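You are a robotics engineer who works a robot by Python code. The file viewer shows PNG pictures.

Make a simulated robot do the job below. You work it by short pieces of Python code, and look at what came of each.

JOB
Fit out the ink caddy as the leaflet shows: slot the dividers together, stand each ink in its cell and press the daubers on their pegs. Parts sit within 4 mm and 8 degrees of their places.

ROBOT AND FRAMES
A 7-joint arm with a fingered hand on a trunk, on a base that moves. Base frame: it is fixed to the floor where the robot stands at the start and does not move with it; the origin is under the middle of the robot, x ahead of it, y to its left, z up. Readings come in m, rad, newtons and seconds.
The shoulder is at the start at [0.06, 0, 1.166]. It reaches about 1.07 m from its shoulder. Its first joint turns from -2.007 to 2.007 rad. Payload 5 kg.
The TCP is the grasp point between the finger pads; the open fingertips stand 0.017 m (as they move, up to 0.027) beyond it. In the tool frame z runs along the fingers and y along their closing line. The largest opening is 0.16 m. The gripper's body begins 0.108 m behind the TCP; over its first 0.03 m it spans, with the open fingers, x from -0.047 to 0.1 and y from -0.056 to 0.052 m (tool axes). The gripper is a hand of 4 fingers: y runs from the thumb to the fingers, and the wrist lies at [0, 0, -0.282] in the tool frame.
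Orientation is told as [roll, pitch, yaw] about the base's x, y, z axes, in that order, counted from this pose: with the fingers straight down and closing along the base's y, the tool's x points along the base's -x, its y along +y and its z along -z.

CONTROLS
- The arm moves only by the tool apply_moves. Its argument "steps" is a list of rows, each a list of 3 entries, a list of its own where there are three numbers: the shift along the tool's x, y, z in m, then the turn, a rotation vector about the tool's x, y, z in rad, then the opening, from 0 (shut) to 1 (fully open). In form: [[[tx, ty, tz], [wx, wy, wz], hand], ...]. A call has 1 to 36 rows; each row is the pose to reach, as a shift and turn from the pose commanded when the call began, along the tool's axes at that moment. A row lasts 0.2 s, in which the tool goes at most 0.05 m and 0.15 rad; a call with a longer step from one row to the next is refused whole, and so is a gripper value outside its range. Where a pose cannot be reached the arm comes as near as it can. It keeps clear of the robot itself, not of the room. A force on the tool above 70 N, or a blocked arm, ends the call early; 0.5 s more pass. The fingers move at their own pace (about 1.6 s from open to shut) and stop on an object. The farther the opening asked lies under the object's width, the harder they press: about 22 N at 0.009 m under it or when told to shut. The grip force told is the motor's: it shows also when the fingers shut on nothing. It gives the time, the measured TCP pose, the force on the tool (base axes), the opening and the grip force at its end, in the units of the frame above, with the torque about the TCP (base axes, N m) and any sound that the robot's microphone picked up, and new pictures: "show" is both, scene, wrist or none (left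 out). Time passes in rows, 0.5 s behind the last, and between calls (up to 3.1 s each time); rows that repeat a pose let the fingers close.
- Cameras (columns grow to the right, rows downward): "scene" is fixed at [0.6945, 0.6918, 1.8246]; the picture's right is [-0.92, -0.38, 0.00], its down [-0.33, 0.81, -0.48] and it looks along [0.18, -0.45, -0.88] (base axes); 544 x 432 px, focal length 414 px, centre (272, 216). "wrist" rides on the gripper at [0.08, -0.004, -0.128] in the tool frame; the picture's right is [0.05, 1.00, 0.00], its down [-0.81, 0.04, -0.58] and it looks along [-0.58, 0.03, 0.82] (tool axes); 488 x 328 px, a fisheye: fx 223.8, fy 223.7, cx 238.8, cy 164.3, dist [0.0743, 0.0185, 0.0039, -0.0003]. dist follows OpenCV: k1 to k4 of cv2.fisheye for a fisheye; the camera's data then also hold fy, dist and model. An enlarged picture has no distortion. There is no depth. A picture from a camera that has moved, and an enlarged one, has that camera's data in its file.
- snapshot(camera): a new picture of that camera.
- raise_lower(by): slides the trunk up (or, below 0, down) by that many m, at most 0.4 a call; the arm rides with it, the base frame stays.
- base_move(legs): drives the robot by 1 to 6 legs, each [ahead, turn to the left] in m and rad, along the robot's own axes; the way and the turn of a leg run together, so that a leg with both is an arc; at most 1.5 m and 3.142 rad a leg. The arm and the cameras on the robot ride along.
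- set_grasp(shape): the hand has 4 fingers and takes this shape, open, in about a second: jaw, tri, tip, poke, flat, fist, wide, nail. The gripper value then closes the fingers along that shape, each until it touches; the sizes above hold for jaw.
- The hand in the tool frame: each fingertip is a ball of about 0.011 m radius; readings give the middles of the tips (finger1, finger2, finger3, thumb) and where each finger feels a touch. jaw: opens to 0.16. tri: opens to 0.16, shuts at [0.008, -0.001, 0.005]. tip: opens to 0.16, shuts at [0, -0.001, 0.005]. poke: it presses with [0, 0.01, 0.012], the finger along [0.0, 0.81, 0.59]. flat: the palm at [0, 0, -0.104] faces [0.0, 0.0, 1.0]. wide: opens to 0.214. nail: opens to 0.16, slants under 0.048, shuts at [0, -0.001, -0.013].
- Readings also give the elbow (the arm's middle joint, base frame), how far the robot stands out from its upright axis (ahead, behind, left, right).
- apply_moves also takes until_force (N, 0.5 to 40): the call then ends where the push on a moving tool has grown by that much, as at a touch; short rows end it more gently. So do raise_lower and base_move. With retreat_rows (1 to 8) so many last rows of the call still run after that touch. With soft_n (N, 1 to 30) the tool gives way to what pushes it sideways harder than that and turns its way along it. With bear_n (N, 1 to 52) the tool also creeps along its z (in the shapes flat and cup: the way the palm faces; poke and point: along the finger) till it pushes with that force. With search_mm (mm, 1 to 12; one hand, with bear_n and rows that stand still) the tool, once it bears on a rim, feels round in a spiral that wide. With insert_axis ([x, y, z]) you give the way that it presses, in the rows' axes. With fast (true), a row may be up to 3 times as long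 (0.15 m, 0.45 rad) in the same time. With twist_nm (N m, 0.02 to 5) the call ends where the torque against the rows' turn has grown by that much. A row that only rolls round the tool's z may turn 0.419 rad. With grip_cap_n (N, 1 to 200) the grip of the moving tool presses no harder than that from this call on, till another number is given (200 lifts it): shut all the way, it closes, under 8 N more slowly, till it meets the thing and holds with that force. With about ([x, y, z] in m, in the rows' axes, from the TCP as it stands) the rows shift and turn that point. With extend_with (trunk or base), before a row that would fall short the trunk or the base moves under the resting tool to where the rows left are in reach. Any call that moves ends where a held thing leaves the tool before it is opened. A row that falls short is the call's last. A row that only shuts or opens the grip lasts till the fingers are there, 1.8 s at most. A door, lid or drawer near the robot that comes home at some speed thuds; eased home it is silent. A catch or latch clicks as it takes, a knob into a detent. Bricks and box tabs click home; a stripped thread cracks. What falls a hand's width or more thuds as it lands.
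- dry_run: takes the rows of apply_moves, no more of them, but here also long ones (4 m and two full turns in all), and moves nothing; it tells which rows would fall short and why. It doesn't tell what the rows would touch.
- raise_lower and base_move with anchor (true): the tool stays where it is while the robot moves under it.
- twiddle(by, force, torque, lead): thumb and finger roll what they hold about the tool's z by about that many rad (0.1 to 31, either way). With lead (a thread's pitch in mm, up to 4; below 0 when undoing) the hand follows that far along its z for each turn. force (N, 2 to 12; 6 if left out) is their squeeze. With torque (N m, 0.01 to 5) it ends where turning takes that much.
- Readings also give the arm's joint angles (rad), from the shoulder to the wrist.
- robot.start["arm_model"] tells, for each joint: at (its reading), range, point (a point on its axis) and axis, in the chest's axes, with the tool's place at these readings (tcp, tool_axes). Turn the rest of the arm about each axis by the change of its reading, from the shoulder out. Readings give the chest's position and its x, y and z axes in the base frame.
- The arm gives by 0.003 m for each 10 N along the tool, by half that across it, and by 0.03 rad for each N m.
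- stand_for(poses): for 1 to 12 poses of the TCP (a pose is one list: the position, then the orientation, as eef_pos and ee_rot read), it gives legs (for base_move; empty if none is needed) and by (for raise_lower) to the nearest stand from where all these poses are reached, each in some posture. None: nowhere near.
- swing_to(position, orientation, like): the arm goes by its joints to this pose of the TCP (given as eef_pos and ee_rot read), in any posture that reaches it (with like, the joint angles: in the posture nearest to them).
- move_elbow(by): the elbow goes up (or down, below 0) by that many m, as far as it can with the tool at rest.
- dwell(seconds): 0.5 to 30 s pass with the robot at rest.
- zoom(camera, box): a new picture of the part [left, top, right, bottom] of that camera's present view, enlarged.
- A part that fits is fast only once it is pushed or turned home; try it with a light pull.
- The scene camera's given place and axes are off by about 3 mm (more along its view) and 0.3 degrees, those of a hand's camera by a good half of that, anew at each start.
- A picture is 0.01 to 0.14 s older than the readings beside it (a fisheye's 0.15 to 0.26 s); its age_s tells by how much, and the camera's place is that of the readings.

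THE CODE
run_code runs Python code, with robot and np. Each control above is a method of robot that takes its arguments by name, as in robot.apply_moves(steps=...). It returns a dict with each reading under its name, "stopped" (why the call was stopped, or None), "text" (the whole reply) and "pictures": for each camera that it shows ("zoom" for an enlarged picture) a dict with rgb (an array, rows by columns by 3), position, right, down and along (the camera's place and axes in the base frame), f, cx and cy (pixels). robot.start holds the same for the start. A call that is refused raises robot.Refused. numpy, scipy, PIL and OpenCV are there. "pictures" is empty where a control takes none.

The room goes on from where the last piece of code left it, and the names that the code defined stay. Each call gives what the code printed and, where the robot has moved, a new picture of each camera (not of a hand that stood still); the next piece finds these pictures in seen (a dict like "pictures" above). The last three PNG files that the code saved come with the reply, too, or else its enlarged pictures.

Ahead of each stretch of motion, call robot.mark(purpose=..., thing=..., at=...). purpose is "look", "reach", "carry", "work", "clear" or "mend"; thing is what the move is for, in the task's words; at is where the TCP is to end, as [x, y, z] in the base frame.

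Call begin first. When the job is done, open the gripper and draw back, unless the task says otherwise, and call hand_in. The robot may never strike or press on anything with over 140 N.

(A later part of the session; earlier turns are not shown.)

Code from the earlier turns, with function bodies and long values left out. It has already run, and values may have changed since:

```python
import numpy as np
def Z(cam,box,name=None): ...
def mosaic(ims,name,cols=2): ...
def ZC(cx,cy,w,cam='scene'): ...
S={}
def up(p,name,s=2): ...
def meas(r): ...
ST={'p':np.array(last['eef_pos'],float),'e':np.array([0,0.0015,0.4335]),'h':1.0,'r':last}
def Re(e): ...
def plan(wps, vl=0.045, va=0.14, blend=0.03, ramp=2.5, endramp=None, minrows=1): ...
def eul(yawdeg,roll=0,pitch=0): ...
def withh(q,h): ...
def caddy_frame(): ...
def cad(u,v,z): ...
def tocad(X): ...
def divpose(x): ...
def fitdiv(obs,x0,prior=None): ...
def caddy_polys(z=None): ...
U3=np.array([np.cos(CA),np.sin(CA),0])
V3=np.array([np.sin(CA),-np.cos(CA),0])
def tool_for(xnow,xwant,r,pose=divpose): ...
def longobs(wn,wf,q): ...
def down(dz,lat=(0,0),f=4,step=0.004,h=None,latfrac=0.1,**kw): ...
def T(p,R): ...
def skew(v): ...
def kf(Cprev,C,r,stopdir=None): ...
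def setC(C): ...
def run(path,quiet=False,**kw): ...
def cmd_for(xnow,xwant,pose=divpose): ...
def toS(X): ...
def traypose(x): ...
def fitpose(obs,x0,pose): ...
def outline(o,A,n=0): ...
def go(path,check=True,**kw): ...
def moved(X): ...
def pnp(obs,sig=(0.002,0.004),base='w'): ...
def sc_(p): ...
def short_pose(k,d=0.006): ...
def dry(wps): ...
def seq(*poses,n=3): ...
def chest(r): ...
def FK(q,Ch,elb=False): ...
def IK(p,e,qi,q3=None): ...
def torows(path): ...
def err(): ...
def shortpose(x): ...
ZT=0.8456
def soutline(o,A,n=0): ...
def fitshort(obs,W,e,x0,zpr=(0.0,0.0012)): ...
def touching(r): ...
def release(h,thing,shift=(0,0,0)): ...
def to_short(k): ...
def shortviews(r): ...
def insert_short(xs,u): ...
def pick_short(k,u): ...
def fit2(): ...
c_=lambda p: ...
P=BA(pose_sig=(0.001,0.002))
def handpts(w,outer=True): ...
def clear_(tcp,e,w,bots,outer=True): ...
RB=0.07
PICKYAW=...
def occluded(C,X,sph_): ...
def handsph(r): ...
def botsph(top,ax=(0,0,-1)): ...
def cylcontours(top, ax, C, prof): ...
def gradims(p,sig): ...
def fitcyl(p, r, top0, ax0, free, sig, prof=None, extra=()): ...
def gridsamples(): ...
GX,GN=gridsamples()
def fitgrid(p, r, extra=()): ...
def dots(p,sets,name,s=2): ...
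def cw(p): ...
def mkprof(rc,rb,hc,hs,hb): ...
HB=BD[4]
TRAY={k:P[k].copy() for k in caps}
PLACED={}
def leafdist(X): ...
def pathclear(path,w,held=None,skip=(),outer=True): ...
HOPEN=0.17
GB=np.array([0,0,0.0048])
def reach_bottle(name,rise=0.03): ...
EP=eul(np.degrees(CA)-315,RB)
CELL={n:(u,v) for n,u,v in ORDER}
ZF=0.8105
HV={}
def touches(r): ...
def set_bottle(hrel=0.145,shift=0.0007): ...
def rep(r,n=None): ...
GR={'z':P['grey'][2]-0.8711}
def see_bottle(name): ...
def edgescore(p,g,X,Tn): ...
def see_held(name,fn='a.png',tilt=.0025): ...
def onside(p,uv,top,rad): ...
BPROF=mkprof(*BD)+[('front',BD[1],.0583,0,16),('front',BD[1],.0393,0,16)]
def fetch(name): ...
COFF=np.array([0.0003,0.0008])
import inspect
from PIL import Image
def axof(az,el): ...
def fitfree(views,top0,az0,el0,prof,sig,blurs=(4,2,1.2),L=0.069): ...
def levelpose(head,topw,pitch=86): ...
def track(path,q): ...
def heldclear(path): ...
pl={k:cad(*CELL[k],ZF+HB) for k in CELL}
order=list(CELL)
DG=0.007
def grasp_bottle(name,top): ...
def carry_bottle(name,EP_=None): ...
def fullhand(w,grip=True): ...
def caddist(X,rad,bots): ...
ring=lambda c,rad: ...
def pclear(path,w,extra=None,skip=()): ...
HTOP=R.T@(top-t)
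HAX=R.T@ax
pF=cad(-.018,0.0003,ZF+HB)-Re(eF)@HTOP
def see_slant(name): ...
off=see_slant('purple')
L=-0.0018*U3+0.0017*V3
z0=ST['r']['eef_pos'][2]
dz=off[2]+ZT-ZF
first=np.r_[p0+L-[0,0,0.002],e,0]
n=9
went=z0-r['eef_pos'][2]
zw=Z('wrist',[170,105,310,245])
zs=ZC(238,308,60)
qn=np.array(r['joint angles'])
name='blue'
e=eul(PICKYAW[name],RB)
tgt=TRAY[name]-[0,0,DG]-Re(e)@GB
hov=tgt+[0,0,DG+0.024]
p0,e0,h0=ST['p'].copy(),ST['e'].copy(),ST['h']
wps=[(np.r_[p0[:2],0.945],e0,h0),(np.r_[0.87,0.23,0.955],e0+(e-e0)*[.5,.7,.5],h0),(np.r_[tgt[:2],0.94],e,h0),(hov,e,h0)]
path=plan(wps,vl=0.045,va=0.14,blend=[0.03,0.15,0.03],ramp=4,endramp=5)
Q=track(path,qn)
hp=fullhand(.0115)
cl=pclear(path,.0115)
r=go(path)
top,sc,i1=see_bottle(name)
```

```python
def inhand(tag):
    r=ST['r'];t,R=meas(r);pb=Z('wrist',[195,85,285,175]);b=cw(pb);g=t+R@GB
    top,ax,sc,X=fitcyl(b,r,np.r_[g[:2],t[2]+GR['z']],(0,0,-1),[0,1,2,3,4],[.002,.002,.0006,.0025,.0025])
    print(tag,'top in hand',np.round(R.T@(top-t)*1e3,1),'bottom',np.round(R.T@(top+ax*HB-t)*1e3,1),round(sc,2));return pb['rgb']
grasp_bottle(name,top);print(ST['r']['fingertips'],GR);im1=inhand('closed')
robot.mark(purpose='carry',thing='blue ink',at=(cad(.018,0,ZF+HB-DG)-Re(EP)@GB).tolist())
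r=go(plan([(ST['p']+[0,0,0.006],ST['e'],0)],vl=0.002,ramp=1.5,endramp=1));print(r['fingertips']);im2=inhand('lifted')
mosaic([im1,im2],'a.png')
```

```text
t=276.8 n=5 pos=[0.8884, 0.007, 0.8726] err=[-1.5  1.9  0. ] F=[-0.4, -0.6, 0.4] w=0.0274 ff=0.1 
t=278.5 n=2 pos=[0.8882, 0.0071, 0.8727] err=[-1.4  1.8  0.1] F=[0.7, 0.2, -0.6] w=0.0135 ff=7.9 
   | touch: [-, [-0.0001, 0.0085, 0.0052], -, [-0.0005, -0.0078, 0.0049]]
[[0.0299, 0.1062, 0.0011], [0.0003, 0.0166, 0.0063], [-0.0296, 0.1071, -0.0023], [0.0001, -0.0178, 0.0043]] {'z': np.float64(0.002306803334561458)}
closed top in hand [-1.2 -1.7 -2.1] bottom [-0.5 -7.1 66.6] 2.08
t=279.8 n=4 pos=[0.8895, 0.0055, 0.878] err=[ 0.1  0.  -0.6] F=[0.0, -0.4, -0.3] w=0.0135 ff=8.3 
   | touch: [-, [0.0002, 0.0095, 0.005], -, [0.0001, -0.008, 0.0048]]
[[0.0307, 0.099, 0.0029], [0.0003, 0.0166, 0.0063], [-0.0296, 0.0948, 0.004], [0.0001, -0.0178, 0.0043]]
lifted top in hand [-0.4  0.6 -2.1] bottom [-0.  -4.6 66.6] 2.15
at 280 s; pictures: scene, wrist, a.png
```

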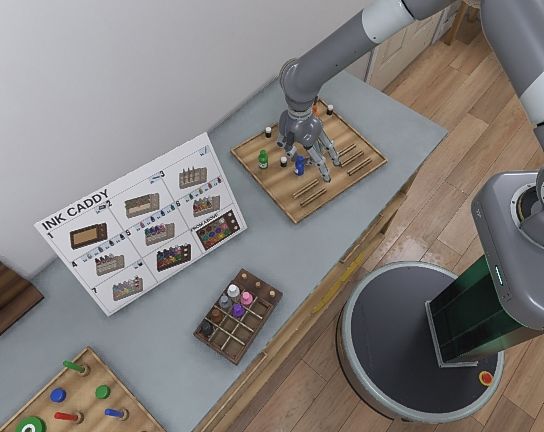

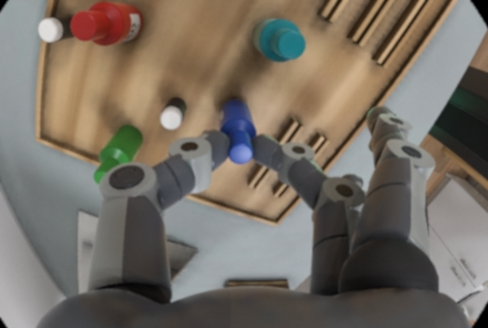

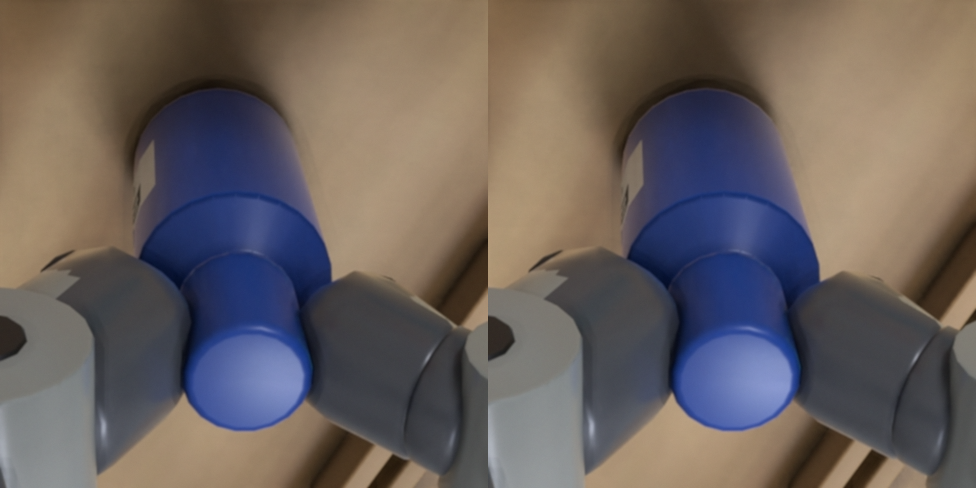

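```python
def carry_low(name,pre,e=None,vl=0.03,ramp=6):
    # pre: list of (x,y,foot height) for the bottle's axis up to the caddy
    e=EP if e is None else e
    u,v=CELL[name];p0,e0=ST['p'].copy(),ST['e'].copy();TRAY.pop(name,None);H=HB-DG
    pts=[np.array(x,float) for x in pre]+[cad(-.115,-.046,.859),cad(u+0.004,-.044,.859),cad(u+COFF[0],v+COFF[1],ZT+0.0075)]
    if v<0: pts[-3:-1]=[cad(-.125,-.041,.860),cad(u-0.02,-.039,.859)]
    d=np.cumsum([np.linalg.norm(b[:2]-a[:2]) for a,b in zip([p0]+pts[:-1],pts)]);fr=np.clip(d/d[-3],0,1)
    wps=[]
    for x,f in zip(pts,fr):
        ee=e0+(e-e0)*f;wps.append((x+[0,0,H]-Re(ee)@GB,ee,0))
    path=plan(wps,vl=vl,va=0.1,blend=[0.02]+[0.08]*(len(pre)-1)+[0.04,0.022],ramp=ramp,endramp=7)
    ex=np.array([np.r_[GB+Re(e).T@[0,0,-s_],.0085 if s_<.016 else .0146] for s_ in np.linspace(0,H-.012,7)])
    cl=pclear(path,.006,ex);print('rows',len(path),cl)
    if cl['leaf']<15 or cl['bot']<3.5: raise RuntimeError('path too tight')
    r=go(path);print(r['fingertips'],r['joint angles'])
    if not(0.009<r['width']<0.02): raise RuntimeError('lost')
    return r
carry_low('blue',[(0.888,0.012,0.836),(0.862,0.2,0.848)]);see_held('blue')
```

```text
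rows 25 {'rim': 16.9, 'deck': 31.8, 'div': 7.1, 'peg': 17.1, 'bot': 8.2, 'leaf': 85.4}
t=285.2 n=25 pos=[0.8842, 0.503, 0.9198] err=[ 1.5  0.9 -0. ] F=[0.1, 0.1, -0.9] w=0.0135 ff=7.6 
   | touch: [-, [0.0005, 0.0093, 0.0058], -, [0.0006, -0.0076, 0.0055]]
[[0.0307, 0.099, 0.0029], [0.0003, 0.0166, 0.0063], [-0.0296, 0.0948, 0.004], [0.0001, -0.0178, 0.0043]] [0.396, 1.197, 0.876, 1.424, 2.519, -1.246, 0.88]
blue top in hand [-1.1  0.2 -2.4] grasp z 2.3 tilt uv mm [ 0.1 -0.3] score 2.36 | grid [0.7 2.2 0. ] 0.33 | bottom vs cell [ 1.6 -0.3  7.7]
at 285 s; pictures: scene, wrist, a.png
```

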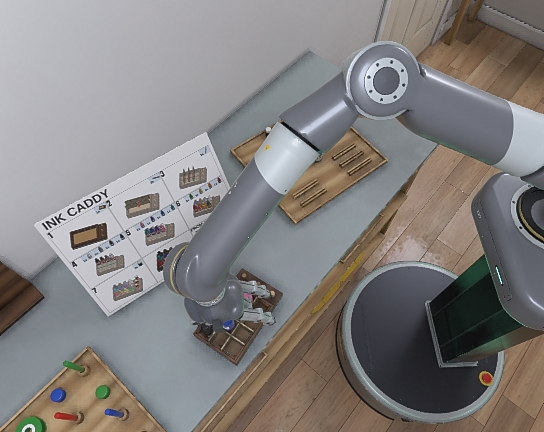

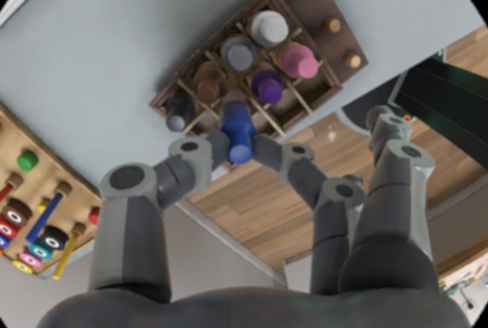

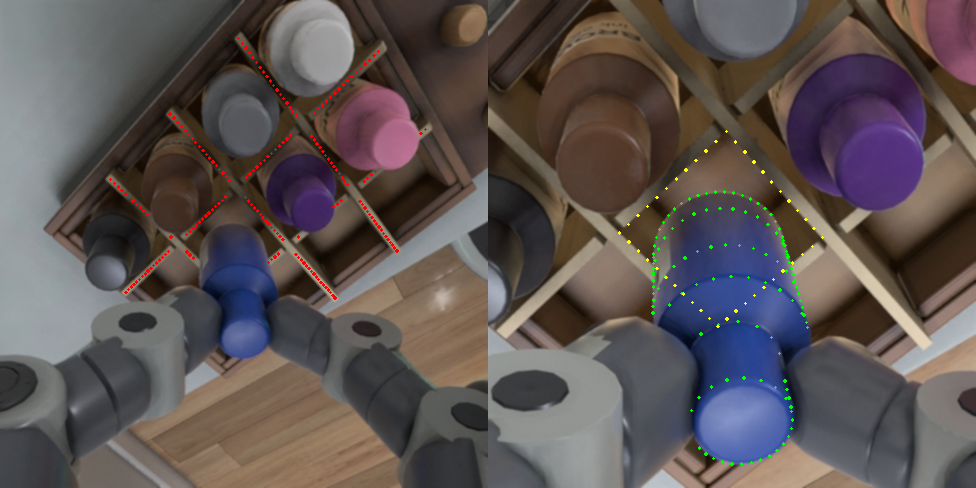

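```python
set_bottle(hrel=0.145,shift=0.001)
zw=Z('wrist',[160,60,320,220]);up(zw,'a.png')
```

```text
t=288.1 n=11 pos=[0.8823, 0.4997, 0.8751] err=[-1.1 -1.   0. ] F=[-0.3, -0.6, 1.4] w=0.0139 ff=7.7 STOP stopped in row 11: the force on the tool
   | touch: [-, [-0.0001, 0.0084, 0.0052], -, [0.0008, -0.0082, 0.0052]]
went 0.0447 of 0.0428
t=289.1 n=3 pos=[0.8837, 0.4988, 0.8764] err=[ 1.3 -1.3  1.3] F=[-0.9, 0.1, 0.4] w=0.0218 ff=0.1 
[0.0006, 0.0209, 0.0049] [0.0001, -0.0215, 0.0044]
at 289 s; pictures: scene, wrist, a.png
```

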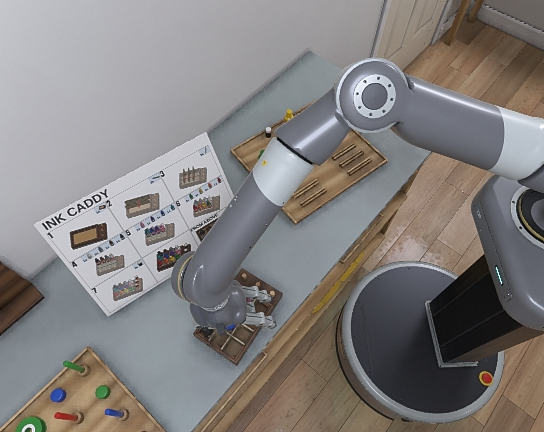

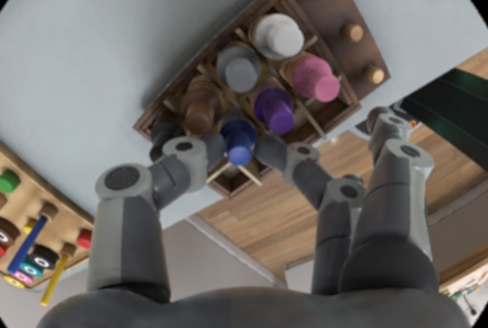

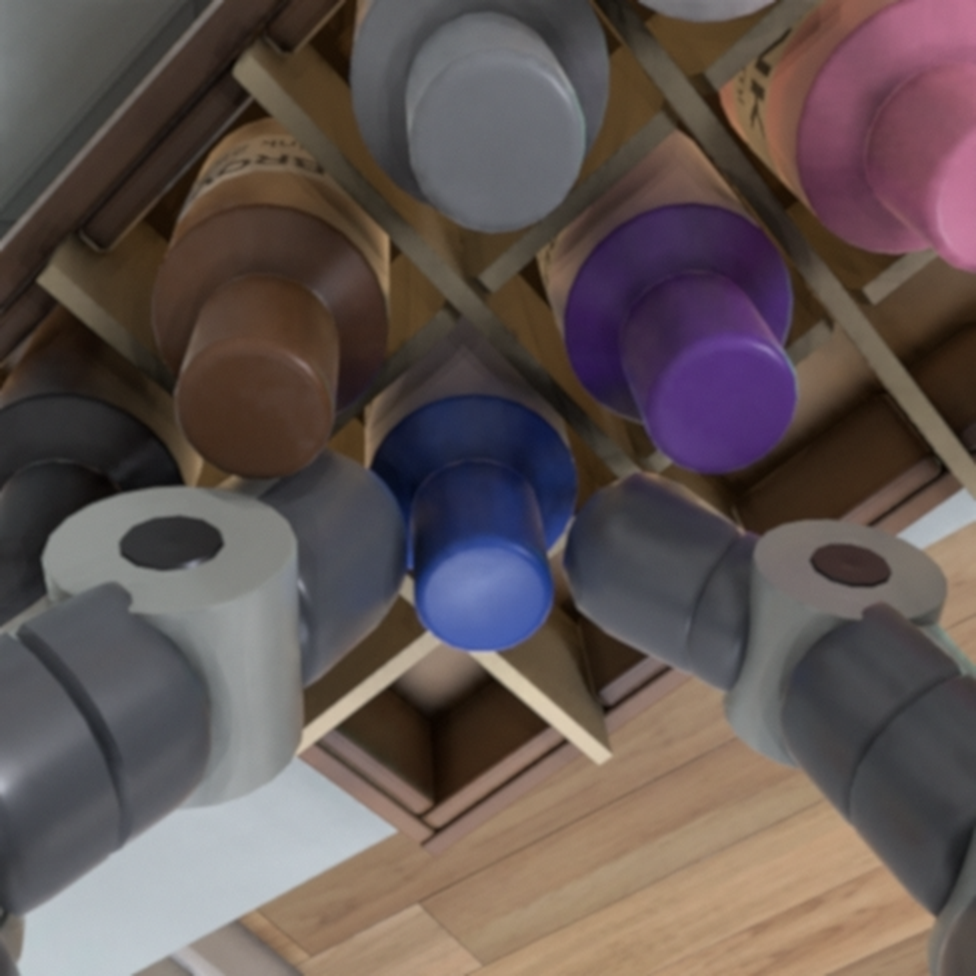

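```python
def carry_low(name,pre,e=None,vl=0.03,ramp=5):
    e=EP if e is None else e
    u,v=CELL[name];p0,e0=ST['p'].copy(),ST['e'].copy();H=HB-DG;own=TRAY.pop(name,None)
    pts=[np.array(x,float) for x in pre]+[cad(-.115,-.046,.859),cad(u+0.004,-.044,.859),cad(u+COFF[0],v+COFF[1],ZT+0.0075)]
    if v<0: pts[-3:-1]=[cad(-.135,-.042,.860),cad(u-0.02,-.040,.859)]
    d=np.cumsum([np.linalg.norm(b[:2]-a[:2]) for a,b in zip([p0]+pts[:-1],pts)]);fr=np.clip(d/d[-3],0,1)
    wps=[]
    for x,f in zip(pts,fr):
        ee=e0+(e-e0)*f;wps.append((x+[0,0,H]-Re(ee)@GB,ee,0))
    start=[np.r_[p0+[0,0,z],e0,0] for z in(0.0007,0.002,0.004,0.007)]
    ST['p']=start[-1][:3].copy()
    try: path=start+plan(wps,vl=vl,va=0.1,blend=[0.02]+[0.08]*(len(pre)-1)+[0.04,0.022],ramp=ramp,endramp=7)
    finally: ST['p']=p0
    ex=np.array([np.r_[GB+Re(e).T@[0,0,-s_],.0085 if s_<.016 else .0146] for s_ in np.linspace(0,H-.012,7)])
    cl=pclear(path,.006,ex);print('rows',len(path),cl)
    if cl['leaf']<15 or cl['bot']<3.5 or len(path)>36: raise RuntimeError('path too tight')
    robot.mark(purpose='carry',thing=name+' ink',at=(cad(u,v,ZF+H)-Re(e)@GB).tolist())
    r=go(path);print(r['fingertips'],r['joint angles'])
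    if not(0.009<r['width']<0.02): raise RuntimeError('lost')
    return r
def fetch(name,pre,e=None,vl=0.03):
    reach_bottle(name);top,sc,i1=see_bottle(name)
    S['last']=ZC(238,314,110);Image.fromarray(S['last']['rgb']).save('b.png')
    if sc<1.3 or np.abs(top-TRAY[name]).max()>0.004:
        Image.fromarray(i1).save('c.png');raise RuntimeError('check the fit')
    grasp_bottle(name,top);carry_low(name,pre,e,vl);see_held(name)
PICKYAW['teal']=-275
fetch('teal',[(0.857,-0.056,0.836),(0.857,0.2,0.848)])
```

```text
rows 18 clear leaflet/bottles [91.  67.2]
t=293.2 n=18 pos=[0.8582, -0.0645, 0.8987] err=[ 0.9 -0.6 -2. ] F=[-0.2, 0.6, 0.4] w=0.0262 ff=0.1 
[1.393, 1.051, 0.724, 1.703, 2.477, -0.988, 0.572] [0.3081, 0.1417, 1.277]
teal seen - map [ 1.   2.6 -0.1] score 2.0
t=294.6 n=4 pos=[0.8582, -0.0601, 0.8744] err=[0.5 0.8 0.9] F=[0.2, -0.5, -0.8] w=0.0262 ff=0.0 
t=295.9 n=2 pos=[0.8582, -0.0604, 0.8747] err=[0.4 0.4 1. ] F=[-0.5, -0.4, 0.1] w=0.0125 ff=8.0 
   | touch: [-, [0.0018, 0.0081, 0.0064], -, [0.0012, -0.0073, 0.0052]]
rows 32 {'rim': 16.9, 'deck': 31.8, 'div': 7.1, 'peg': 17.0, 'bot': 8.2, 'leaf': 94.9}
t=302.8 n=32 pos=[0.8896, 0.5367, 0.9208] err=[ 0.4 -0.8  1. ] F=[0.1, 0.3, -0.4] w=0.012 ff=7.8 
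   | touch: [-, [0.0014, 0.0078, 0.0063], -, [0.0013, -0.0091, 0.0051]]
[[0.0296, 0.0953, 0.0031], [0.0002, 0.0157, 0.0057], [-0.0293, 0.0953, 0.006], [-0.0004, -0.0188, 0.0044]] [0.309, 1.227, 0.859, 1.312, 2.567, -1.295, 0.878]
teal top in hand [ 0.8  0.5 -0.3] grasp z 0.2 tilt uv mm [0.8 0.3] score 2.21 | grid [0.1 1.  1.5] 0.3 | bottom vs cell [-1.9  0.6  5.1]
at 303 s; pictures: scene, wrist, b.png, a.png
```

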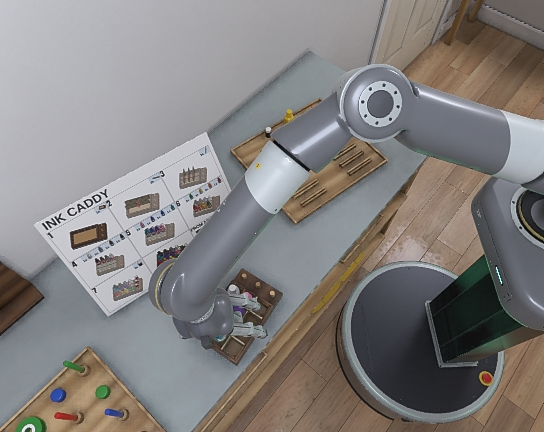

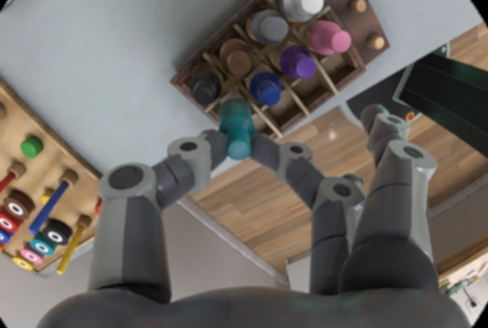

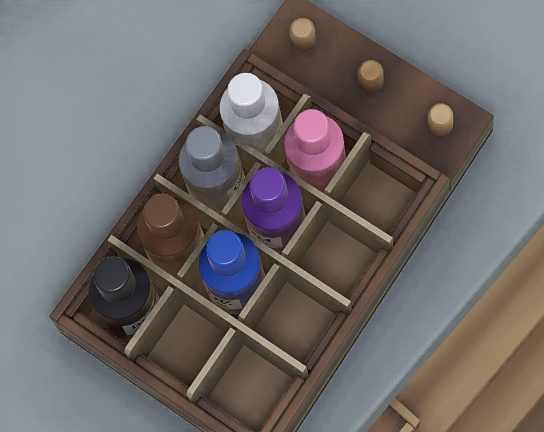

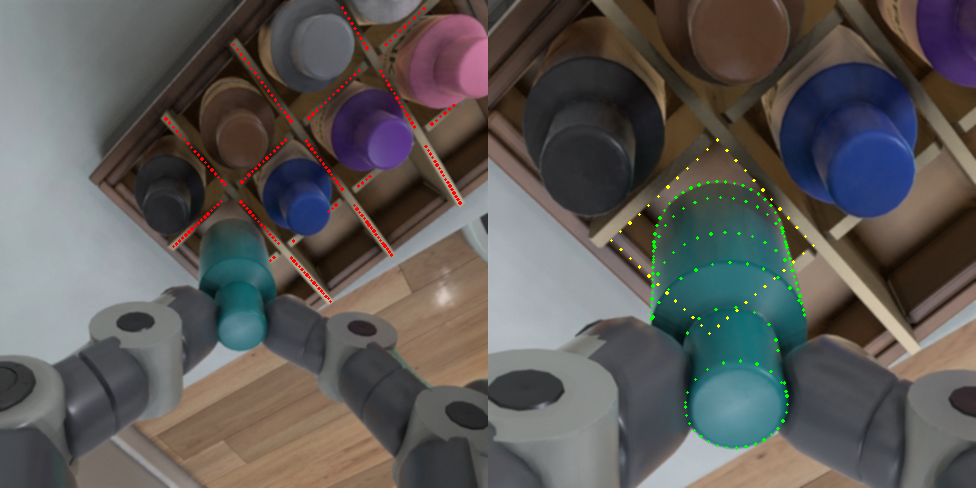

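```python
set_bottle(hrel=0.155,shift=0.0005)
EP2=EP+[0,0,-np.pi/2];print(np.degrees(EP2))
done=[pl[j] for j in order[:8]]
for k in ('red','orange','yellow','green'):
    row=[]
    for e in (EP,EP2):
        tcp=pl[k]-[0,0,DG]-Re(e)@GB;y=Re(e)[:,1]*[1,1,0]
        row.append([float(round(clear_(tcp+y*s_,e,w,done)*1e3,1)) for w,s_ in((.0055,0),(.0105,.001))])
    print(k,row);done.append(pl[k])
print(PICKYAW,TRAY)
```

```text
t=305.7 n=11 pos=[0.8895, 0.5392, 0.877] err=[0.4 0.1 0. ] F=[-0.2, -0.3, 2.0] w=0.0123 ff=8.3 STOP stopped in row 11: the force on the tool
   | touch: [-, [0.0023, 0.008, 0.006], -, [0.0011, -0.0073, 0.0042]]
went 0.0438 of 0.0402
t=307.3 n=3 pos=[0.888, 0.539, 0.8767] err=[-0.7  0.2 -0.3] F=[-0.2, 0.4, 0.8] w=0.0236 ff=0.0 
[0.0006, 0.0231, 0.0075] [0.0003, -0.0253, 0.0038]
[   4.0107    0.     -325.4358]
red [[3.5, 3.5], [2.6, -1.0]]
orange [[2.6, -1.0], [2.6, -1.0]]
yellow [[2.6, -1.0], [2.6, -1.0]]
green [[2.6, -1.0], [3.5, 3.5]]
{'white': -225, 'grey': -282, 'brown': -248, 'black': -190, 'pink': -280, 'purple': -200, 'blue': -275, 'teal': -275, 'green': -275, 'yellow': -290, 'orange': -285, 'red': -270} {'orange': array([ 0.9173, -0.1991,  0.8749]), 'yellow': array([ 0.983 , -0.1517,  0.8749]), 'red': array([ 0.9729, -0.0863,  0.8749]), 'green': array([0.998 , 0.0217, 0.8749])}
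at 307 s; pictures: scene, wrist
```

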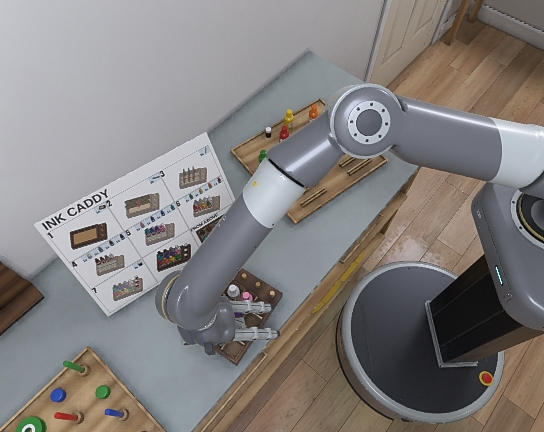

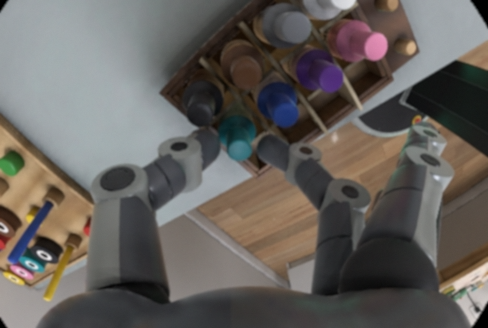

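```python
src=inspect.getsource(carry_low).replace("if v<0: pts[-3:-1]=[cad(-.135,-.042,.860),cad(u-0.02,-.040,.859)]",
 "if v<0: pts[-3:-1]=[cad(-.135,-.042,.860),cad(u-0.02,-.040,.859)] if u<-.05 else [cad(-.125,-.074,.858),cad(u+0.004,-.077,.859)]")
exec(src)
PICKYAW['green']=-262
fetch('green',[(0.995,0.026,0.836),(0.875,0.19,0.848)])
```

```text
rows 18 clear leaflet/bottles [45.3 76.3]
t=311.5 n=18 pos=[0.9969, 0.0226, 0.9025] err=[-1.5  0.8  1.8] F=[-0.6, 0.7, 0.4] w=0.0256 ff=0.0 
[1.107, 1.255, 0.822, 1.269, 2.548, -1.276, 0.501] [0.3088, 0.1418, 1.2771]
green seen - map [-0.3  2.9  0. ] score 2.03
t=313.1 n=5 pos=[1.0, 0.0214, 0.8714] err=[ 1.1 -2.7 -0.6] F=[-1.0, 0.3, -0.5] w=0.0256 ff=0.1 
t=314.8 n=2 pos=[0.9999, 0.0216, 0.8715] err=[ 0.8 -2.3 -0.3] F=[-0.9, 0.1, -0.5] w=0.0127 ff=8.3 
   | touch: [-, [0.0003, 0.0067, 0.0063], -, [0.0007, -0.0094, 0.0045]]
rows 26 {'rim': 16.9, 'deck': 32.0, 'div': 10.4, 'peg': 17.8, 'bot': 8.2, 'leaf': 52.8}
t=320.4 n=26 pos=[0.8347, 0.4373, 0.9193] err=[ 0.4 -0.5 -0.5] F=[-0.1, -0.3, -0.3] w=0.0126 ff=8.1 
   | touch: [-, [0.0003, 0.0067, 0.006], -, [-0.0003, -0.009, 0.0051]]
[[0.0295, 0.0938, 0.0054], [-0.0002, 0.0159, 0.0048], [-0.03, 0.0968, 0.0045], [0.0002, -0.019, 0.0036]] [0.562, 1.101, 0.902, 1.724, 2.407, -1.129, 0.937]
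green top in hand [-0.3 -1.3 -3.8] grasp z 3.4 tilt uv mm [ 1.8 -0.2] score 2.16 | grid [-0.5  3.7  2.6] 0.4 | bottom vs cell [ 0.2 -1.   5.9]
at 320 s; pictures: scene, wrist, b.png, a.png
```

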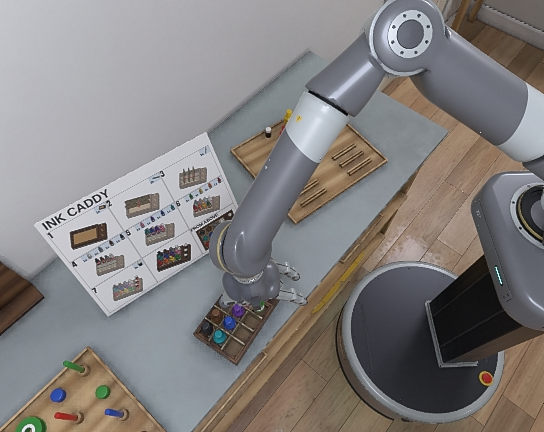

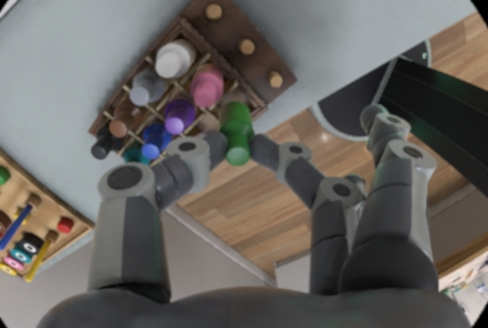

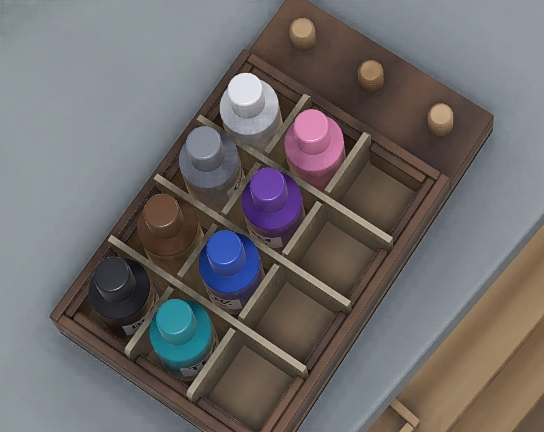

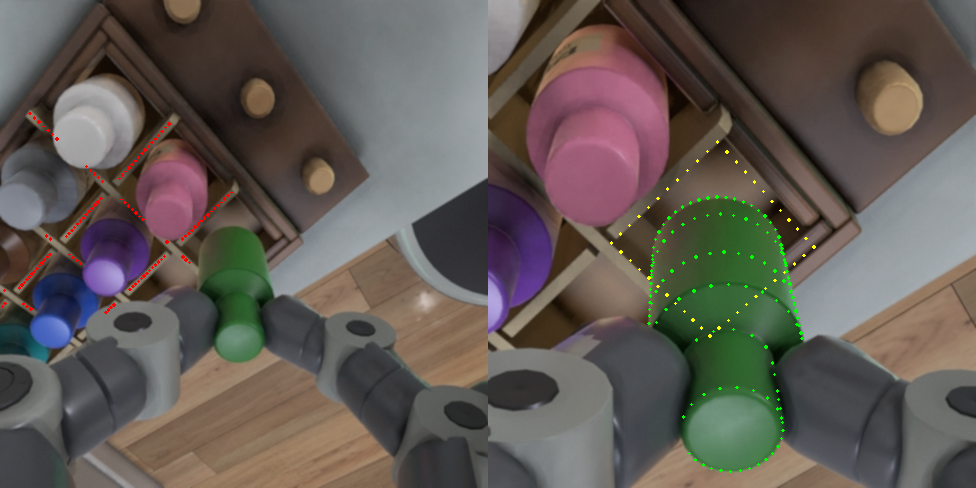

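```python
exec(inspect.getsource(fitgrid).replace("0.002*(y[2]/2)**2","0.012*(y[2])**2"))
see_held('green')
off=HV['off']
if np.hypot(*off[:2])<0.003:
    set_bottle(hrel=0.145,shift=0.001)
    PICKYAW['yellow']=-300
    for y_ in(-270,-285,-300,-315):
        e=eul(y_,RB);tc=TRAY['yellow']-[0,0,DG]-Re(e)@GB;hp=fullhand(.014);print(y_,caddist(tc+hp[:,:3]@Re(e).T,hp[:,3],[TRAY['red'],TRAY['orange']])['bot'])
```

```text
green top in hand [-0.3 -1.3 -3.8] grasp z 3.4 tilt uv mm [ 1.8 -0.2] score 2.13 | grid [0.4 3.4 0.6] 0.38 | bottom vs cell [-0.8 -0.8  7.9]
t=323.4 n=11 pos=[0.8353, 0.4389, 0.8755] err=[-0.1  0.9  0. ] F=[-1.0, -0.5, 1.6] w=0.0122 ff=7.8 STOP stopped in row 11: the force on the tool
   | touch: [-, [0.0, 0.0077, 0.0061], -, [-0.0008, -0.0088, 0.0046]]
went 0.0438 of 0.043
t=324.4 n=3 pos=[0.8332, 0.4368, 0.8753] err=[-1.3 -0.7 -0.2] F=[-0.1, 0.4, 0.6] w=0.0217 ff=0.0 
   | touch: [-, -, -, [0.0011, -0.046, -0.0081]]
[-0.0006, 0.0221, 0.0064] [-0.0002, -0.0241, 0.004]
-270 12.8
-285 32.7
-300 31.6
-315 20.4
at 324 s; pictures: scene, wrist, a.png
```

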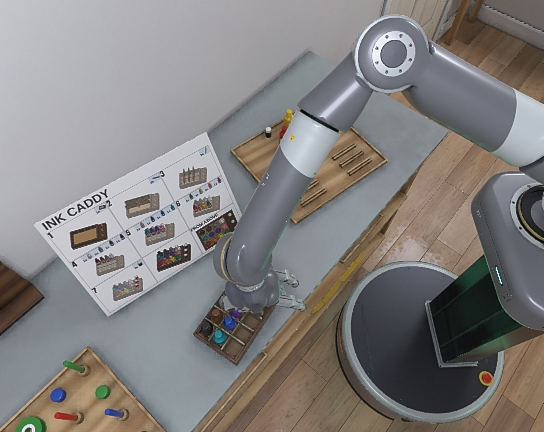

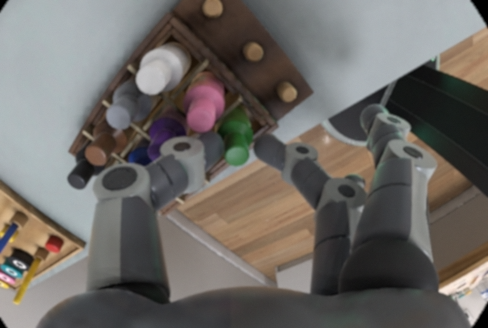

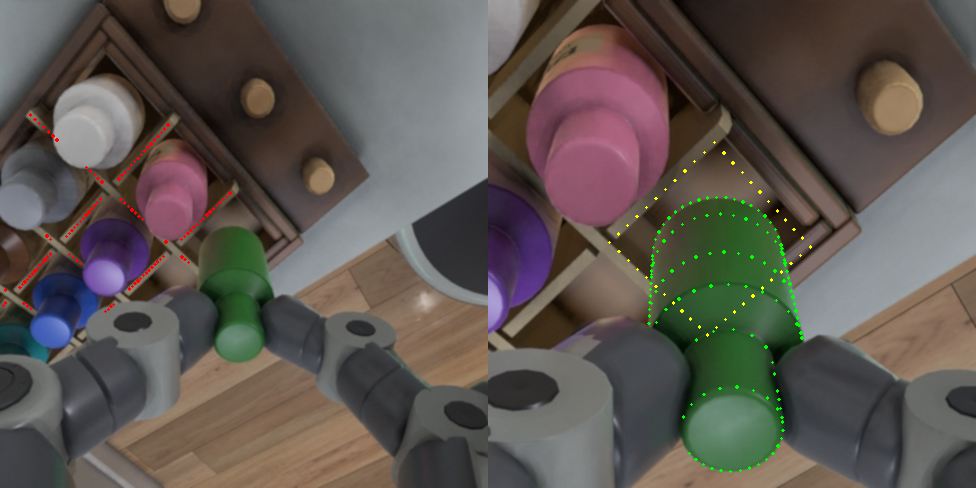

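```python
PICKYAW['yellow']=-285
fetch('yellow',[(0.979,-0.15,0.836),(0.895,-0.105,0.84),(0.858,0.2,0.848)],vl=0.034)
```

```text
rows 19 clear leaflet/bottles [72.2 42.3]
t=328.7 n=19 pos=[0.9825, -0.1533, 0.901] err=[-0.9 -1.5  0.3] F=[-0.2, 0.6, -0.6] w=0.0281 ff=0.1 
[1.3, 1.393, 0.915, 0.995, 2.546, -1.449, 0.618] [0.3083, 0.1421, 1.2776]
yellow seen - map [0.1 2.7 0. ] score 2.39
t=330.2 n=4 pos=[0.9828, -0.1482, 0.8718] err=[-1.2 -0.1 -0.8] F=[-0.8, 0.1, -0.7] w=0.0281 ff=0.0 
t=331.9 n=2 pos=[0.9827, -0.1486, 0.8715] err=[-1.1 -0.5 -0.9] F=[-0.4, 0.2, 0.1] w=0.0144 ff=8.3 
   | touch: [-, [0.0013, 0.0066, 0.0047], -, [0.0006, -0.0092, 0.0045]]
rows 32 {'rim': 16.9, 'deck': 31.6, 'div': 10.4, 'peg': 25.1, 'bot': 8.2, 'leaf': 91.2}
t=338.7 n=32 pos=[0.8398, 0.4717, 0.9202] err=[-1.  -1.5  0.4] F=[1.0, 0.3, -0.3] w=0.015 ff=3.6 
   | touch: [-, [0.0032, 0.0063, 0.0049], -, [0.004, -0.0091, 0.0041]]
[[0.0303, 0.1074, -0.0021], [-0.0002, 0.0157, 0.0063], [-0.0295, 0.1066, -0.002], [0.0003, -0.0181, 0.0036]] [0.559, 1.246, 1.042, 1.634, 2.327, -1.3, 1.066]
yellow top in hand [ 4.7 -1.4 -3.2] grasp z 3.4 tilt uv mm [-3.7  2.6] score 2.16 | grid [-0.1  3.3  0.3] 0.26 | bottom vs cell [ 0.5 -1.1  8.7]
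at 339 s; pictures: scene, wrist, b.png, a.png
```

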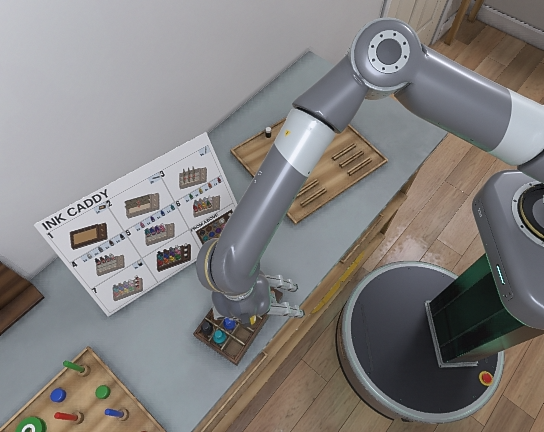

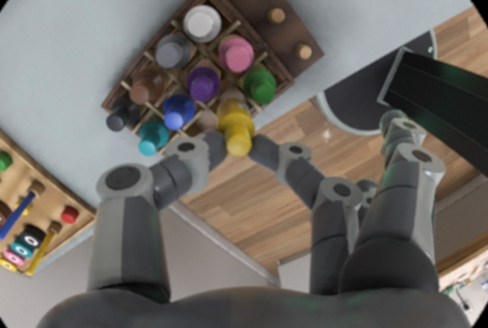

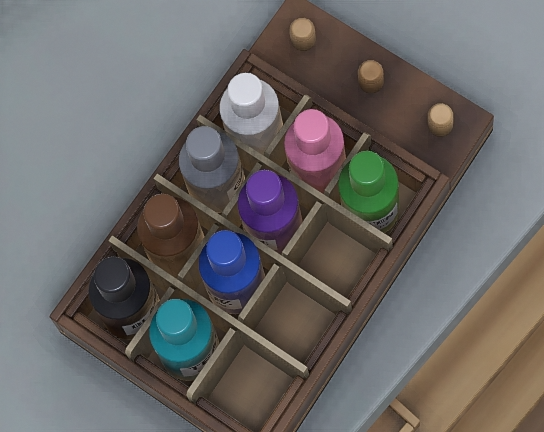

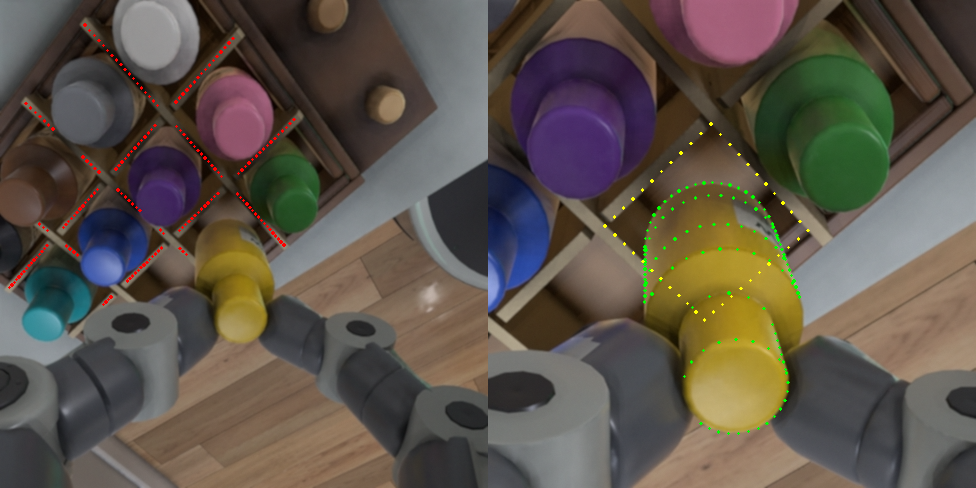

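```python
zw=Z('wrist',[183,60,293,170]);Image.fromarray(np.hstack([HV['pb']['rgb'],zw['rgb']])).save('c.png')
dif=np.abs(zw['rgb'].astype(float)-HV['pb']['rgb']).mean();print(dif)
if dif<8:
    name,off=HV['name'],HV['off'];tl=tocad(HV['top'])-tocad(HV['bot']);p0=ST['p'].copy();e=ST['e'].copy();z0=ST['r']['eef_pos'][2]
    L0=-(off[0]*U3+off[1]*V3);L1=L0-0.6*(tl[0]*U3+tl[1]*V3);dz=off[2]+ZT-ZF
    zs_=np.linspace(0.005,dz+0.005,10)
    path=[np.r_[p0+L0+(L1-L0)*np.clip((z-off[2]-0.002)/0.028,0,1)-[0,0,z],e,0] for z in zs_]
    r=go(path,until_force=3);print('went',z0-r['eef_pos'][2],'of',dz,touches(r))
zw=Z('wrist',[160,60,320,220]);up(zw,'a.png')
```

```text
9.434666980202454
at 339 s; pictures: c.png, a.png
```

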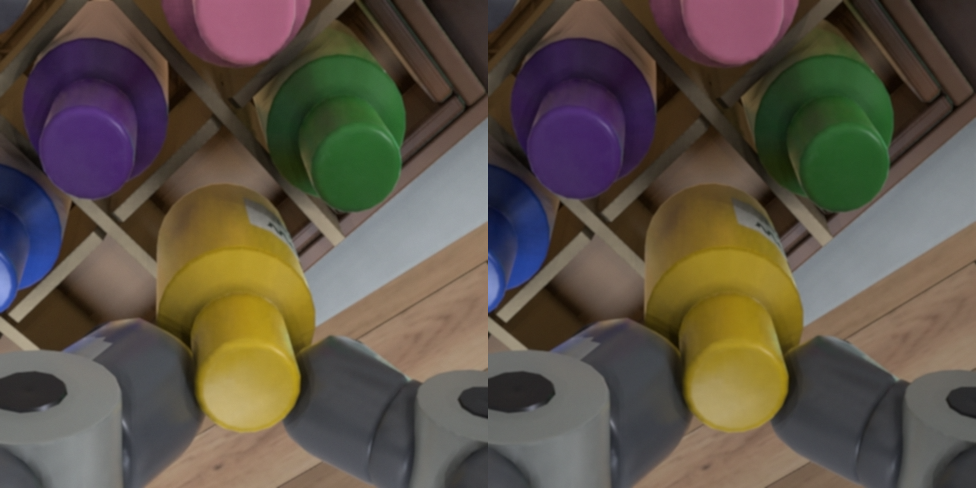

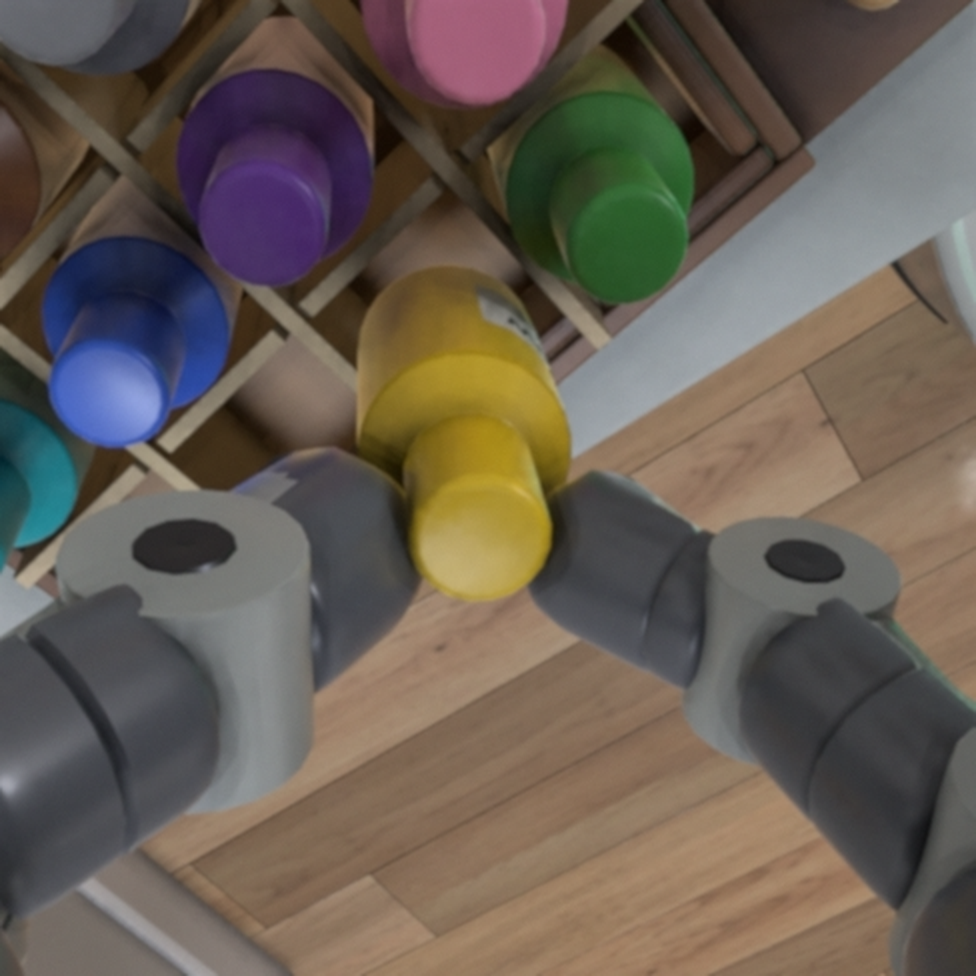

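```python
name,off=HV['name'],HV['off'];tl=tocad(HV['top'])-tocad(HV['bot']);p0=ST['p'].copy();e=ST['e'].copy();z0=ST['r']['eef_pos'][2]
L0=-(off[0]*U3+off[1]*V3);L1=L0-0.5*(tl[0]*U3+tl[1]*V3);dz=off[2]+ZT-ZF
zs_=np.linspace(0.004,dz+0.005,10)
path=[np.r_[p0+L0+(L1-L0)*np.clip((z-off[2]-0.002)/0.028,0,1)-[0,0,z],e,0] for z in zs_]
r=go(path,until_force=3);print('went',z0-r['eef_pos'][2],'of',dz,touches(r),r['fingertips'])
zw=Z('wrist',[160,60,320,220]);up(zw,'a.png')
```

```text
t=341.3 n=10 pos=[0.8407, 0.4733, 0.8765] err=[ 0.1 -1.1  0. ] F=[-0.5, -0.2, 0.2] w=0.0119 ff=4.5 STOP stopped in row 10: the force on the tool
   | touch: [-, [0.0046, 0.0066, 0.0065], -, [0.0043, -0.0083, 0.0054]]
went 0.04370000000000007 of 0.0437963814947363 [array([0.0046, 0.0066, 0.0065]), array([ 0.0043, -0.0083,  0.0054])] [[0.0302, 0.1035, 0.0019], [-0.0002, 0.0157, 0.0063], [-0.0297, 0.1025, -0.0002], [0.0009, -0.0188, 0.0043]]
at 341 s; pictures: scene, wrist, a.png
```

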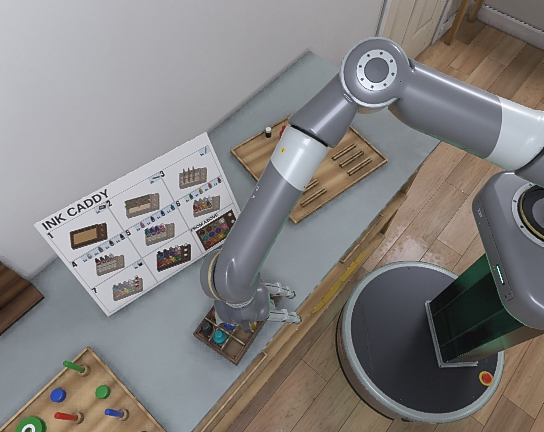

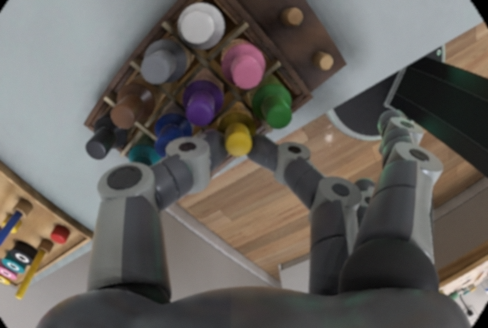

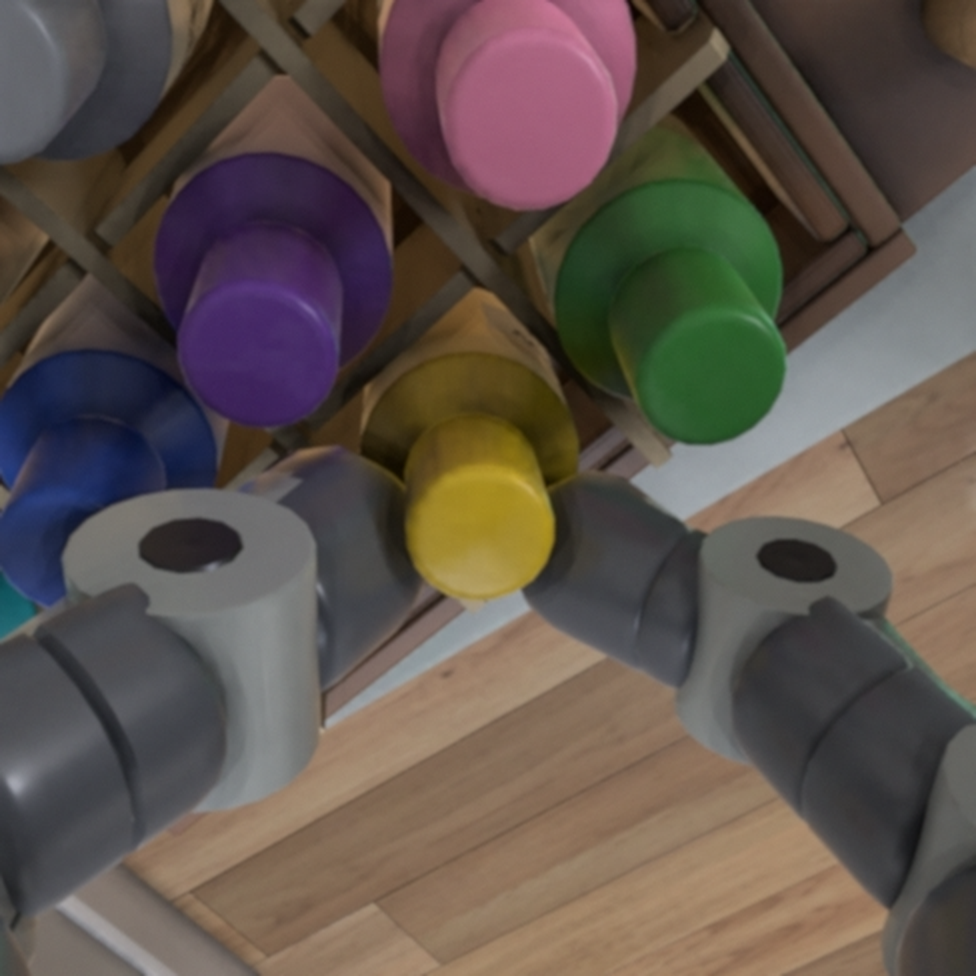

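```python
robot.mark(purpose='clear',thing='yellow ink',at=(ST['p']+[0,0,0.05]).tolist())
q=np.r_[ST['p']+Re(ST['e'])[:,1]*[1,1,0]*0.0008,ST['e'],0.145];r=run([q,q,q]);print(r['fingertips'],touches(r))
PLACED['yellow']=cad(-.018,-.036,ZF+HB)
zw=Z('wrist',[160,60,320,220]);up(zw,'a.png')
Ch=T(np.array(r['chest position']),np.array(r['chest axes']).T);qn=np.array(r['joint angles'])
ES=np.array([0.05,np.radians(65),np.radians(-233.5)]);SS=0.0075
hp=fullhand(.014);dau=[P['d1'],P['d2'],P['d3']]
for k in('orange','red'):
    tc=TRAY[k]-[0,0,SS]-Re(ES)@GB;X=tc+hp[:,:3]@Re(ES).T
    print(k,'bottles',caddist(X,hp[:,3],[v for j,v in TRAY.items() if j!=k] if k=='orange' else [])['bot'],'daubers',[float(round((np.hypot(np.maximum(np.hypot(*(X[:,:2]-d[:2]).T)-.009,0),np.maximum(X[:,2]-d[2],0))-hp[:,3]).min()*1e3)) for d in dau],'lowest',(X[:,2]-hp[:,3]).min())
    q_=IK(tc,ES,np.array([0.8,1.3,.5,1.6,2.3,-1.8,1.7]));print(np.round(q_,2),FK(q_,Ch,True)[1])
    tc=pl[k]-[0,0,SS]-Re(ES)@GB;h2=fullhand(.0105);print(caddist(tc+h2[:,:3]@Re(ES).T,h2[:,3],list(PLACED.values())+([pl['orange']] if k=='red' else [])))
    q_=IK(tc,ES,np.array([-.33,1.34,.31,1.28,2.41,-1.94,1.73]));print(np.round(q_,2))
```

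```text
t=342.9 n=3 pos=[0.8406, 0.4733, 0.8769] err=[ 0.6 -0.5  0.4] F=[-0.1, 0.6, 0.1] w=0.0221 ff=0.0 
[[0.0298, 0.1118, -0.0048], [0.0002, 0.0211, 0.0057], [-0.0303, 0.1132, -0.0053], [-0.0002, -0.0235, 0.0036]] []
orange bottles 27.9 daubers [29.0, 83.0, 87.0] lowest 0.8306674831850748
[ 1.27  1.33  0.5   1.87  0.92 -1.6   1.56] [ 0.6348 -0.1043  1.3371]
{'rim': 24.6, 'deck': 57.4, 'div': 12.6, 'peg': 78.0, 'bot': 1.0, 'leaf': 224.7}
[-0.42  1.48  0.31  1.06  2.52 -1.97  1.7 ]
red bottles 9000.0 daubers [102.0, 28.0, 35.0] lowest 0.8306448275592098
[ 0.97  1.34  0.5   1.78  1.2  -1.67  1.61] [ 0.7033 -0.0128  1.3339]
{'rim': 24.6, 'deck': 83.0, 'div': 12.6, 'peg': 99.7, 'bot': 4.0, 'leaf': 236.2}
[-0.47  1.56  0.31  0.84  2.57 -2.04  1.63]
at 343 s; pictures: scene, wrist, a.png
```

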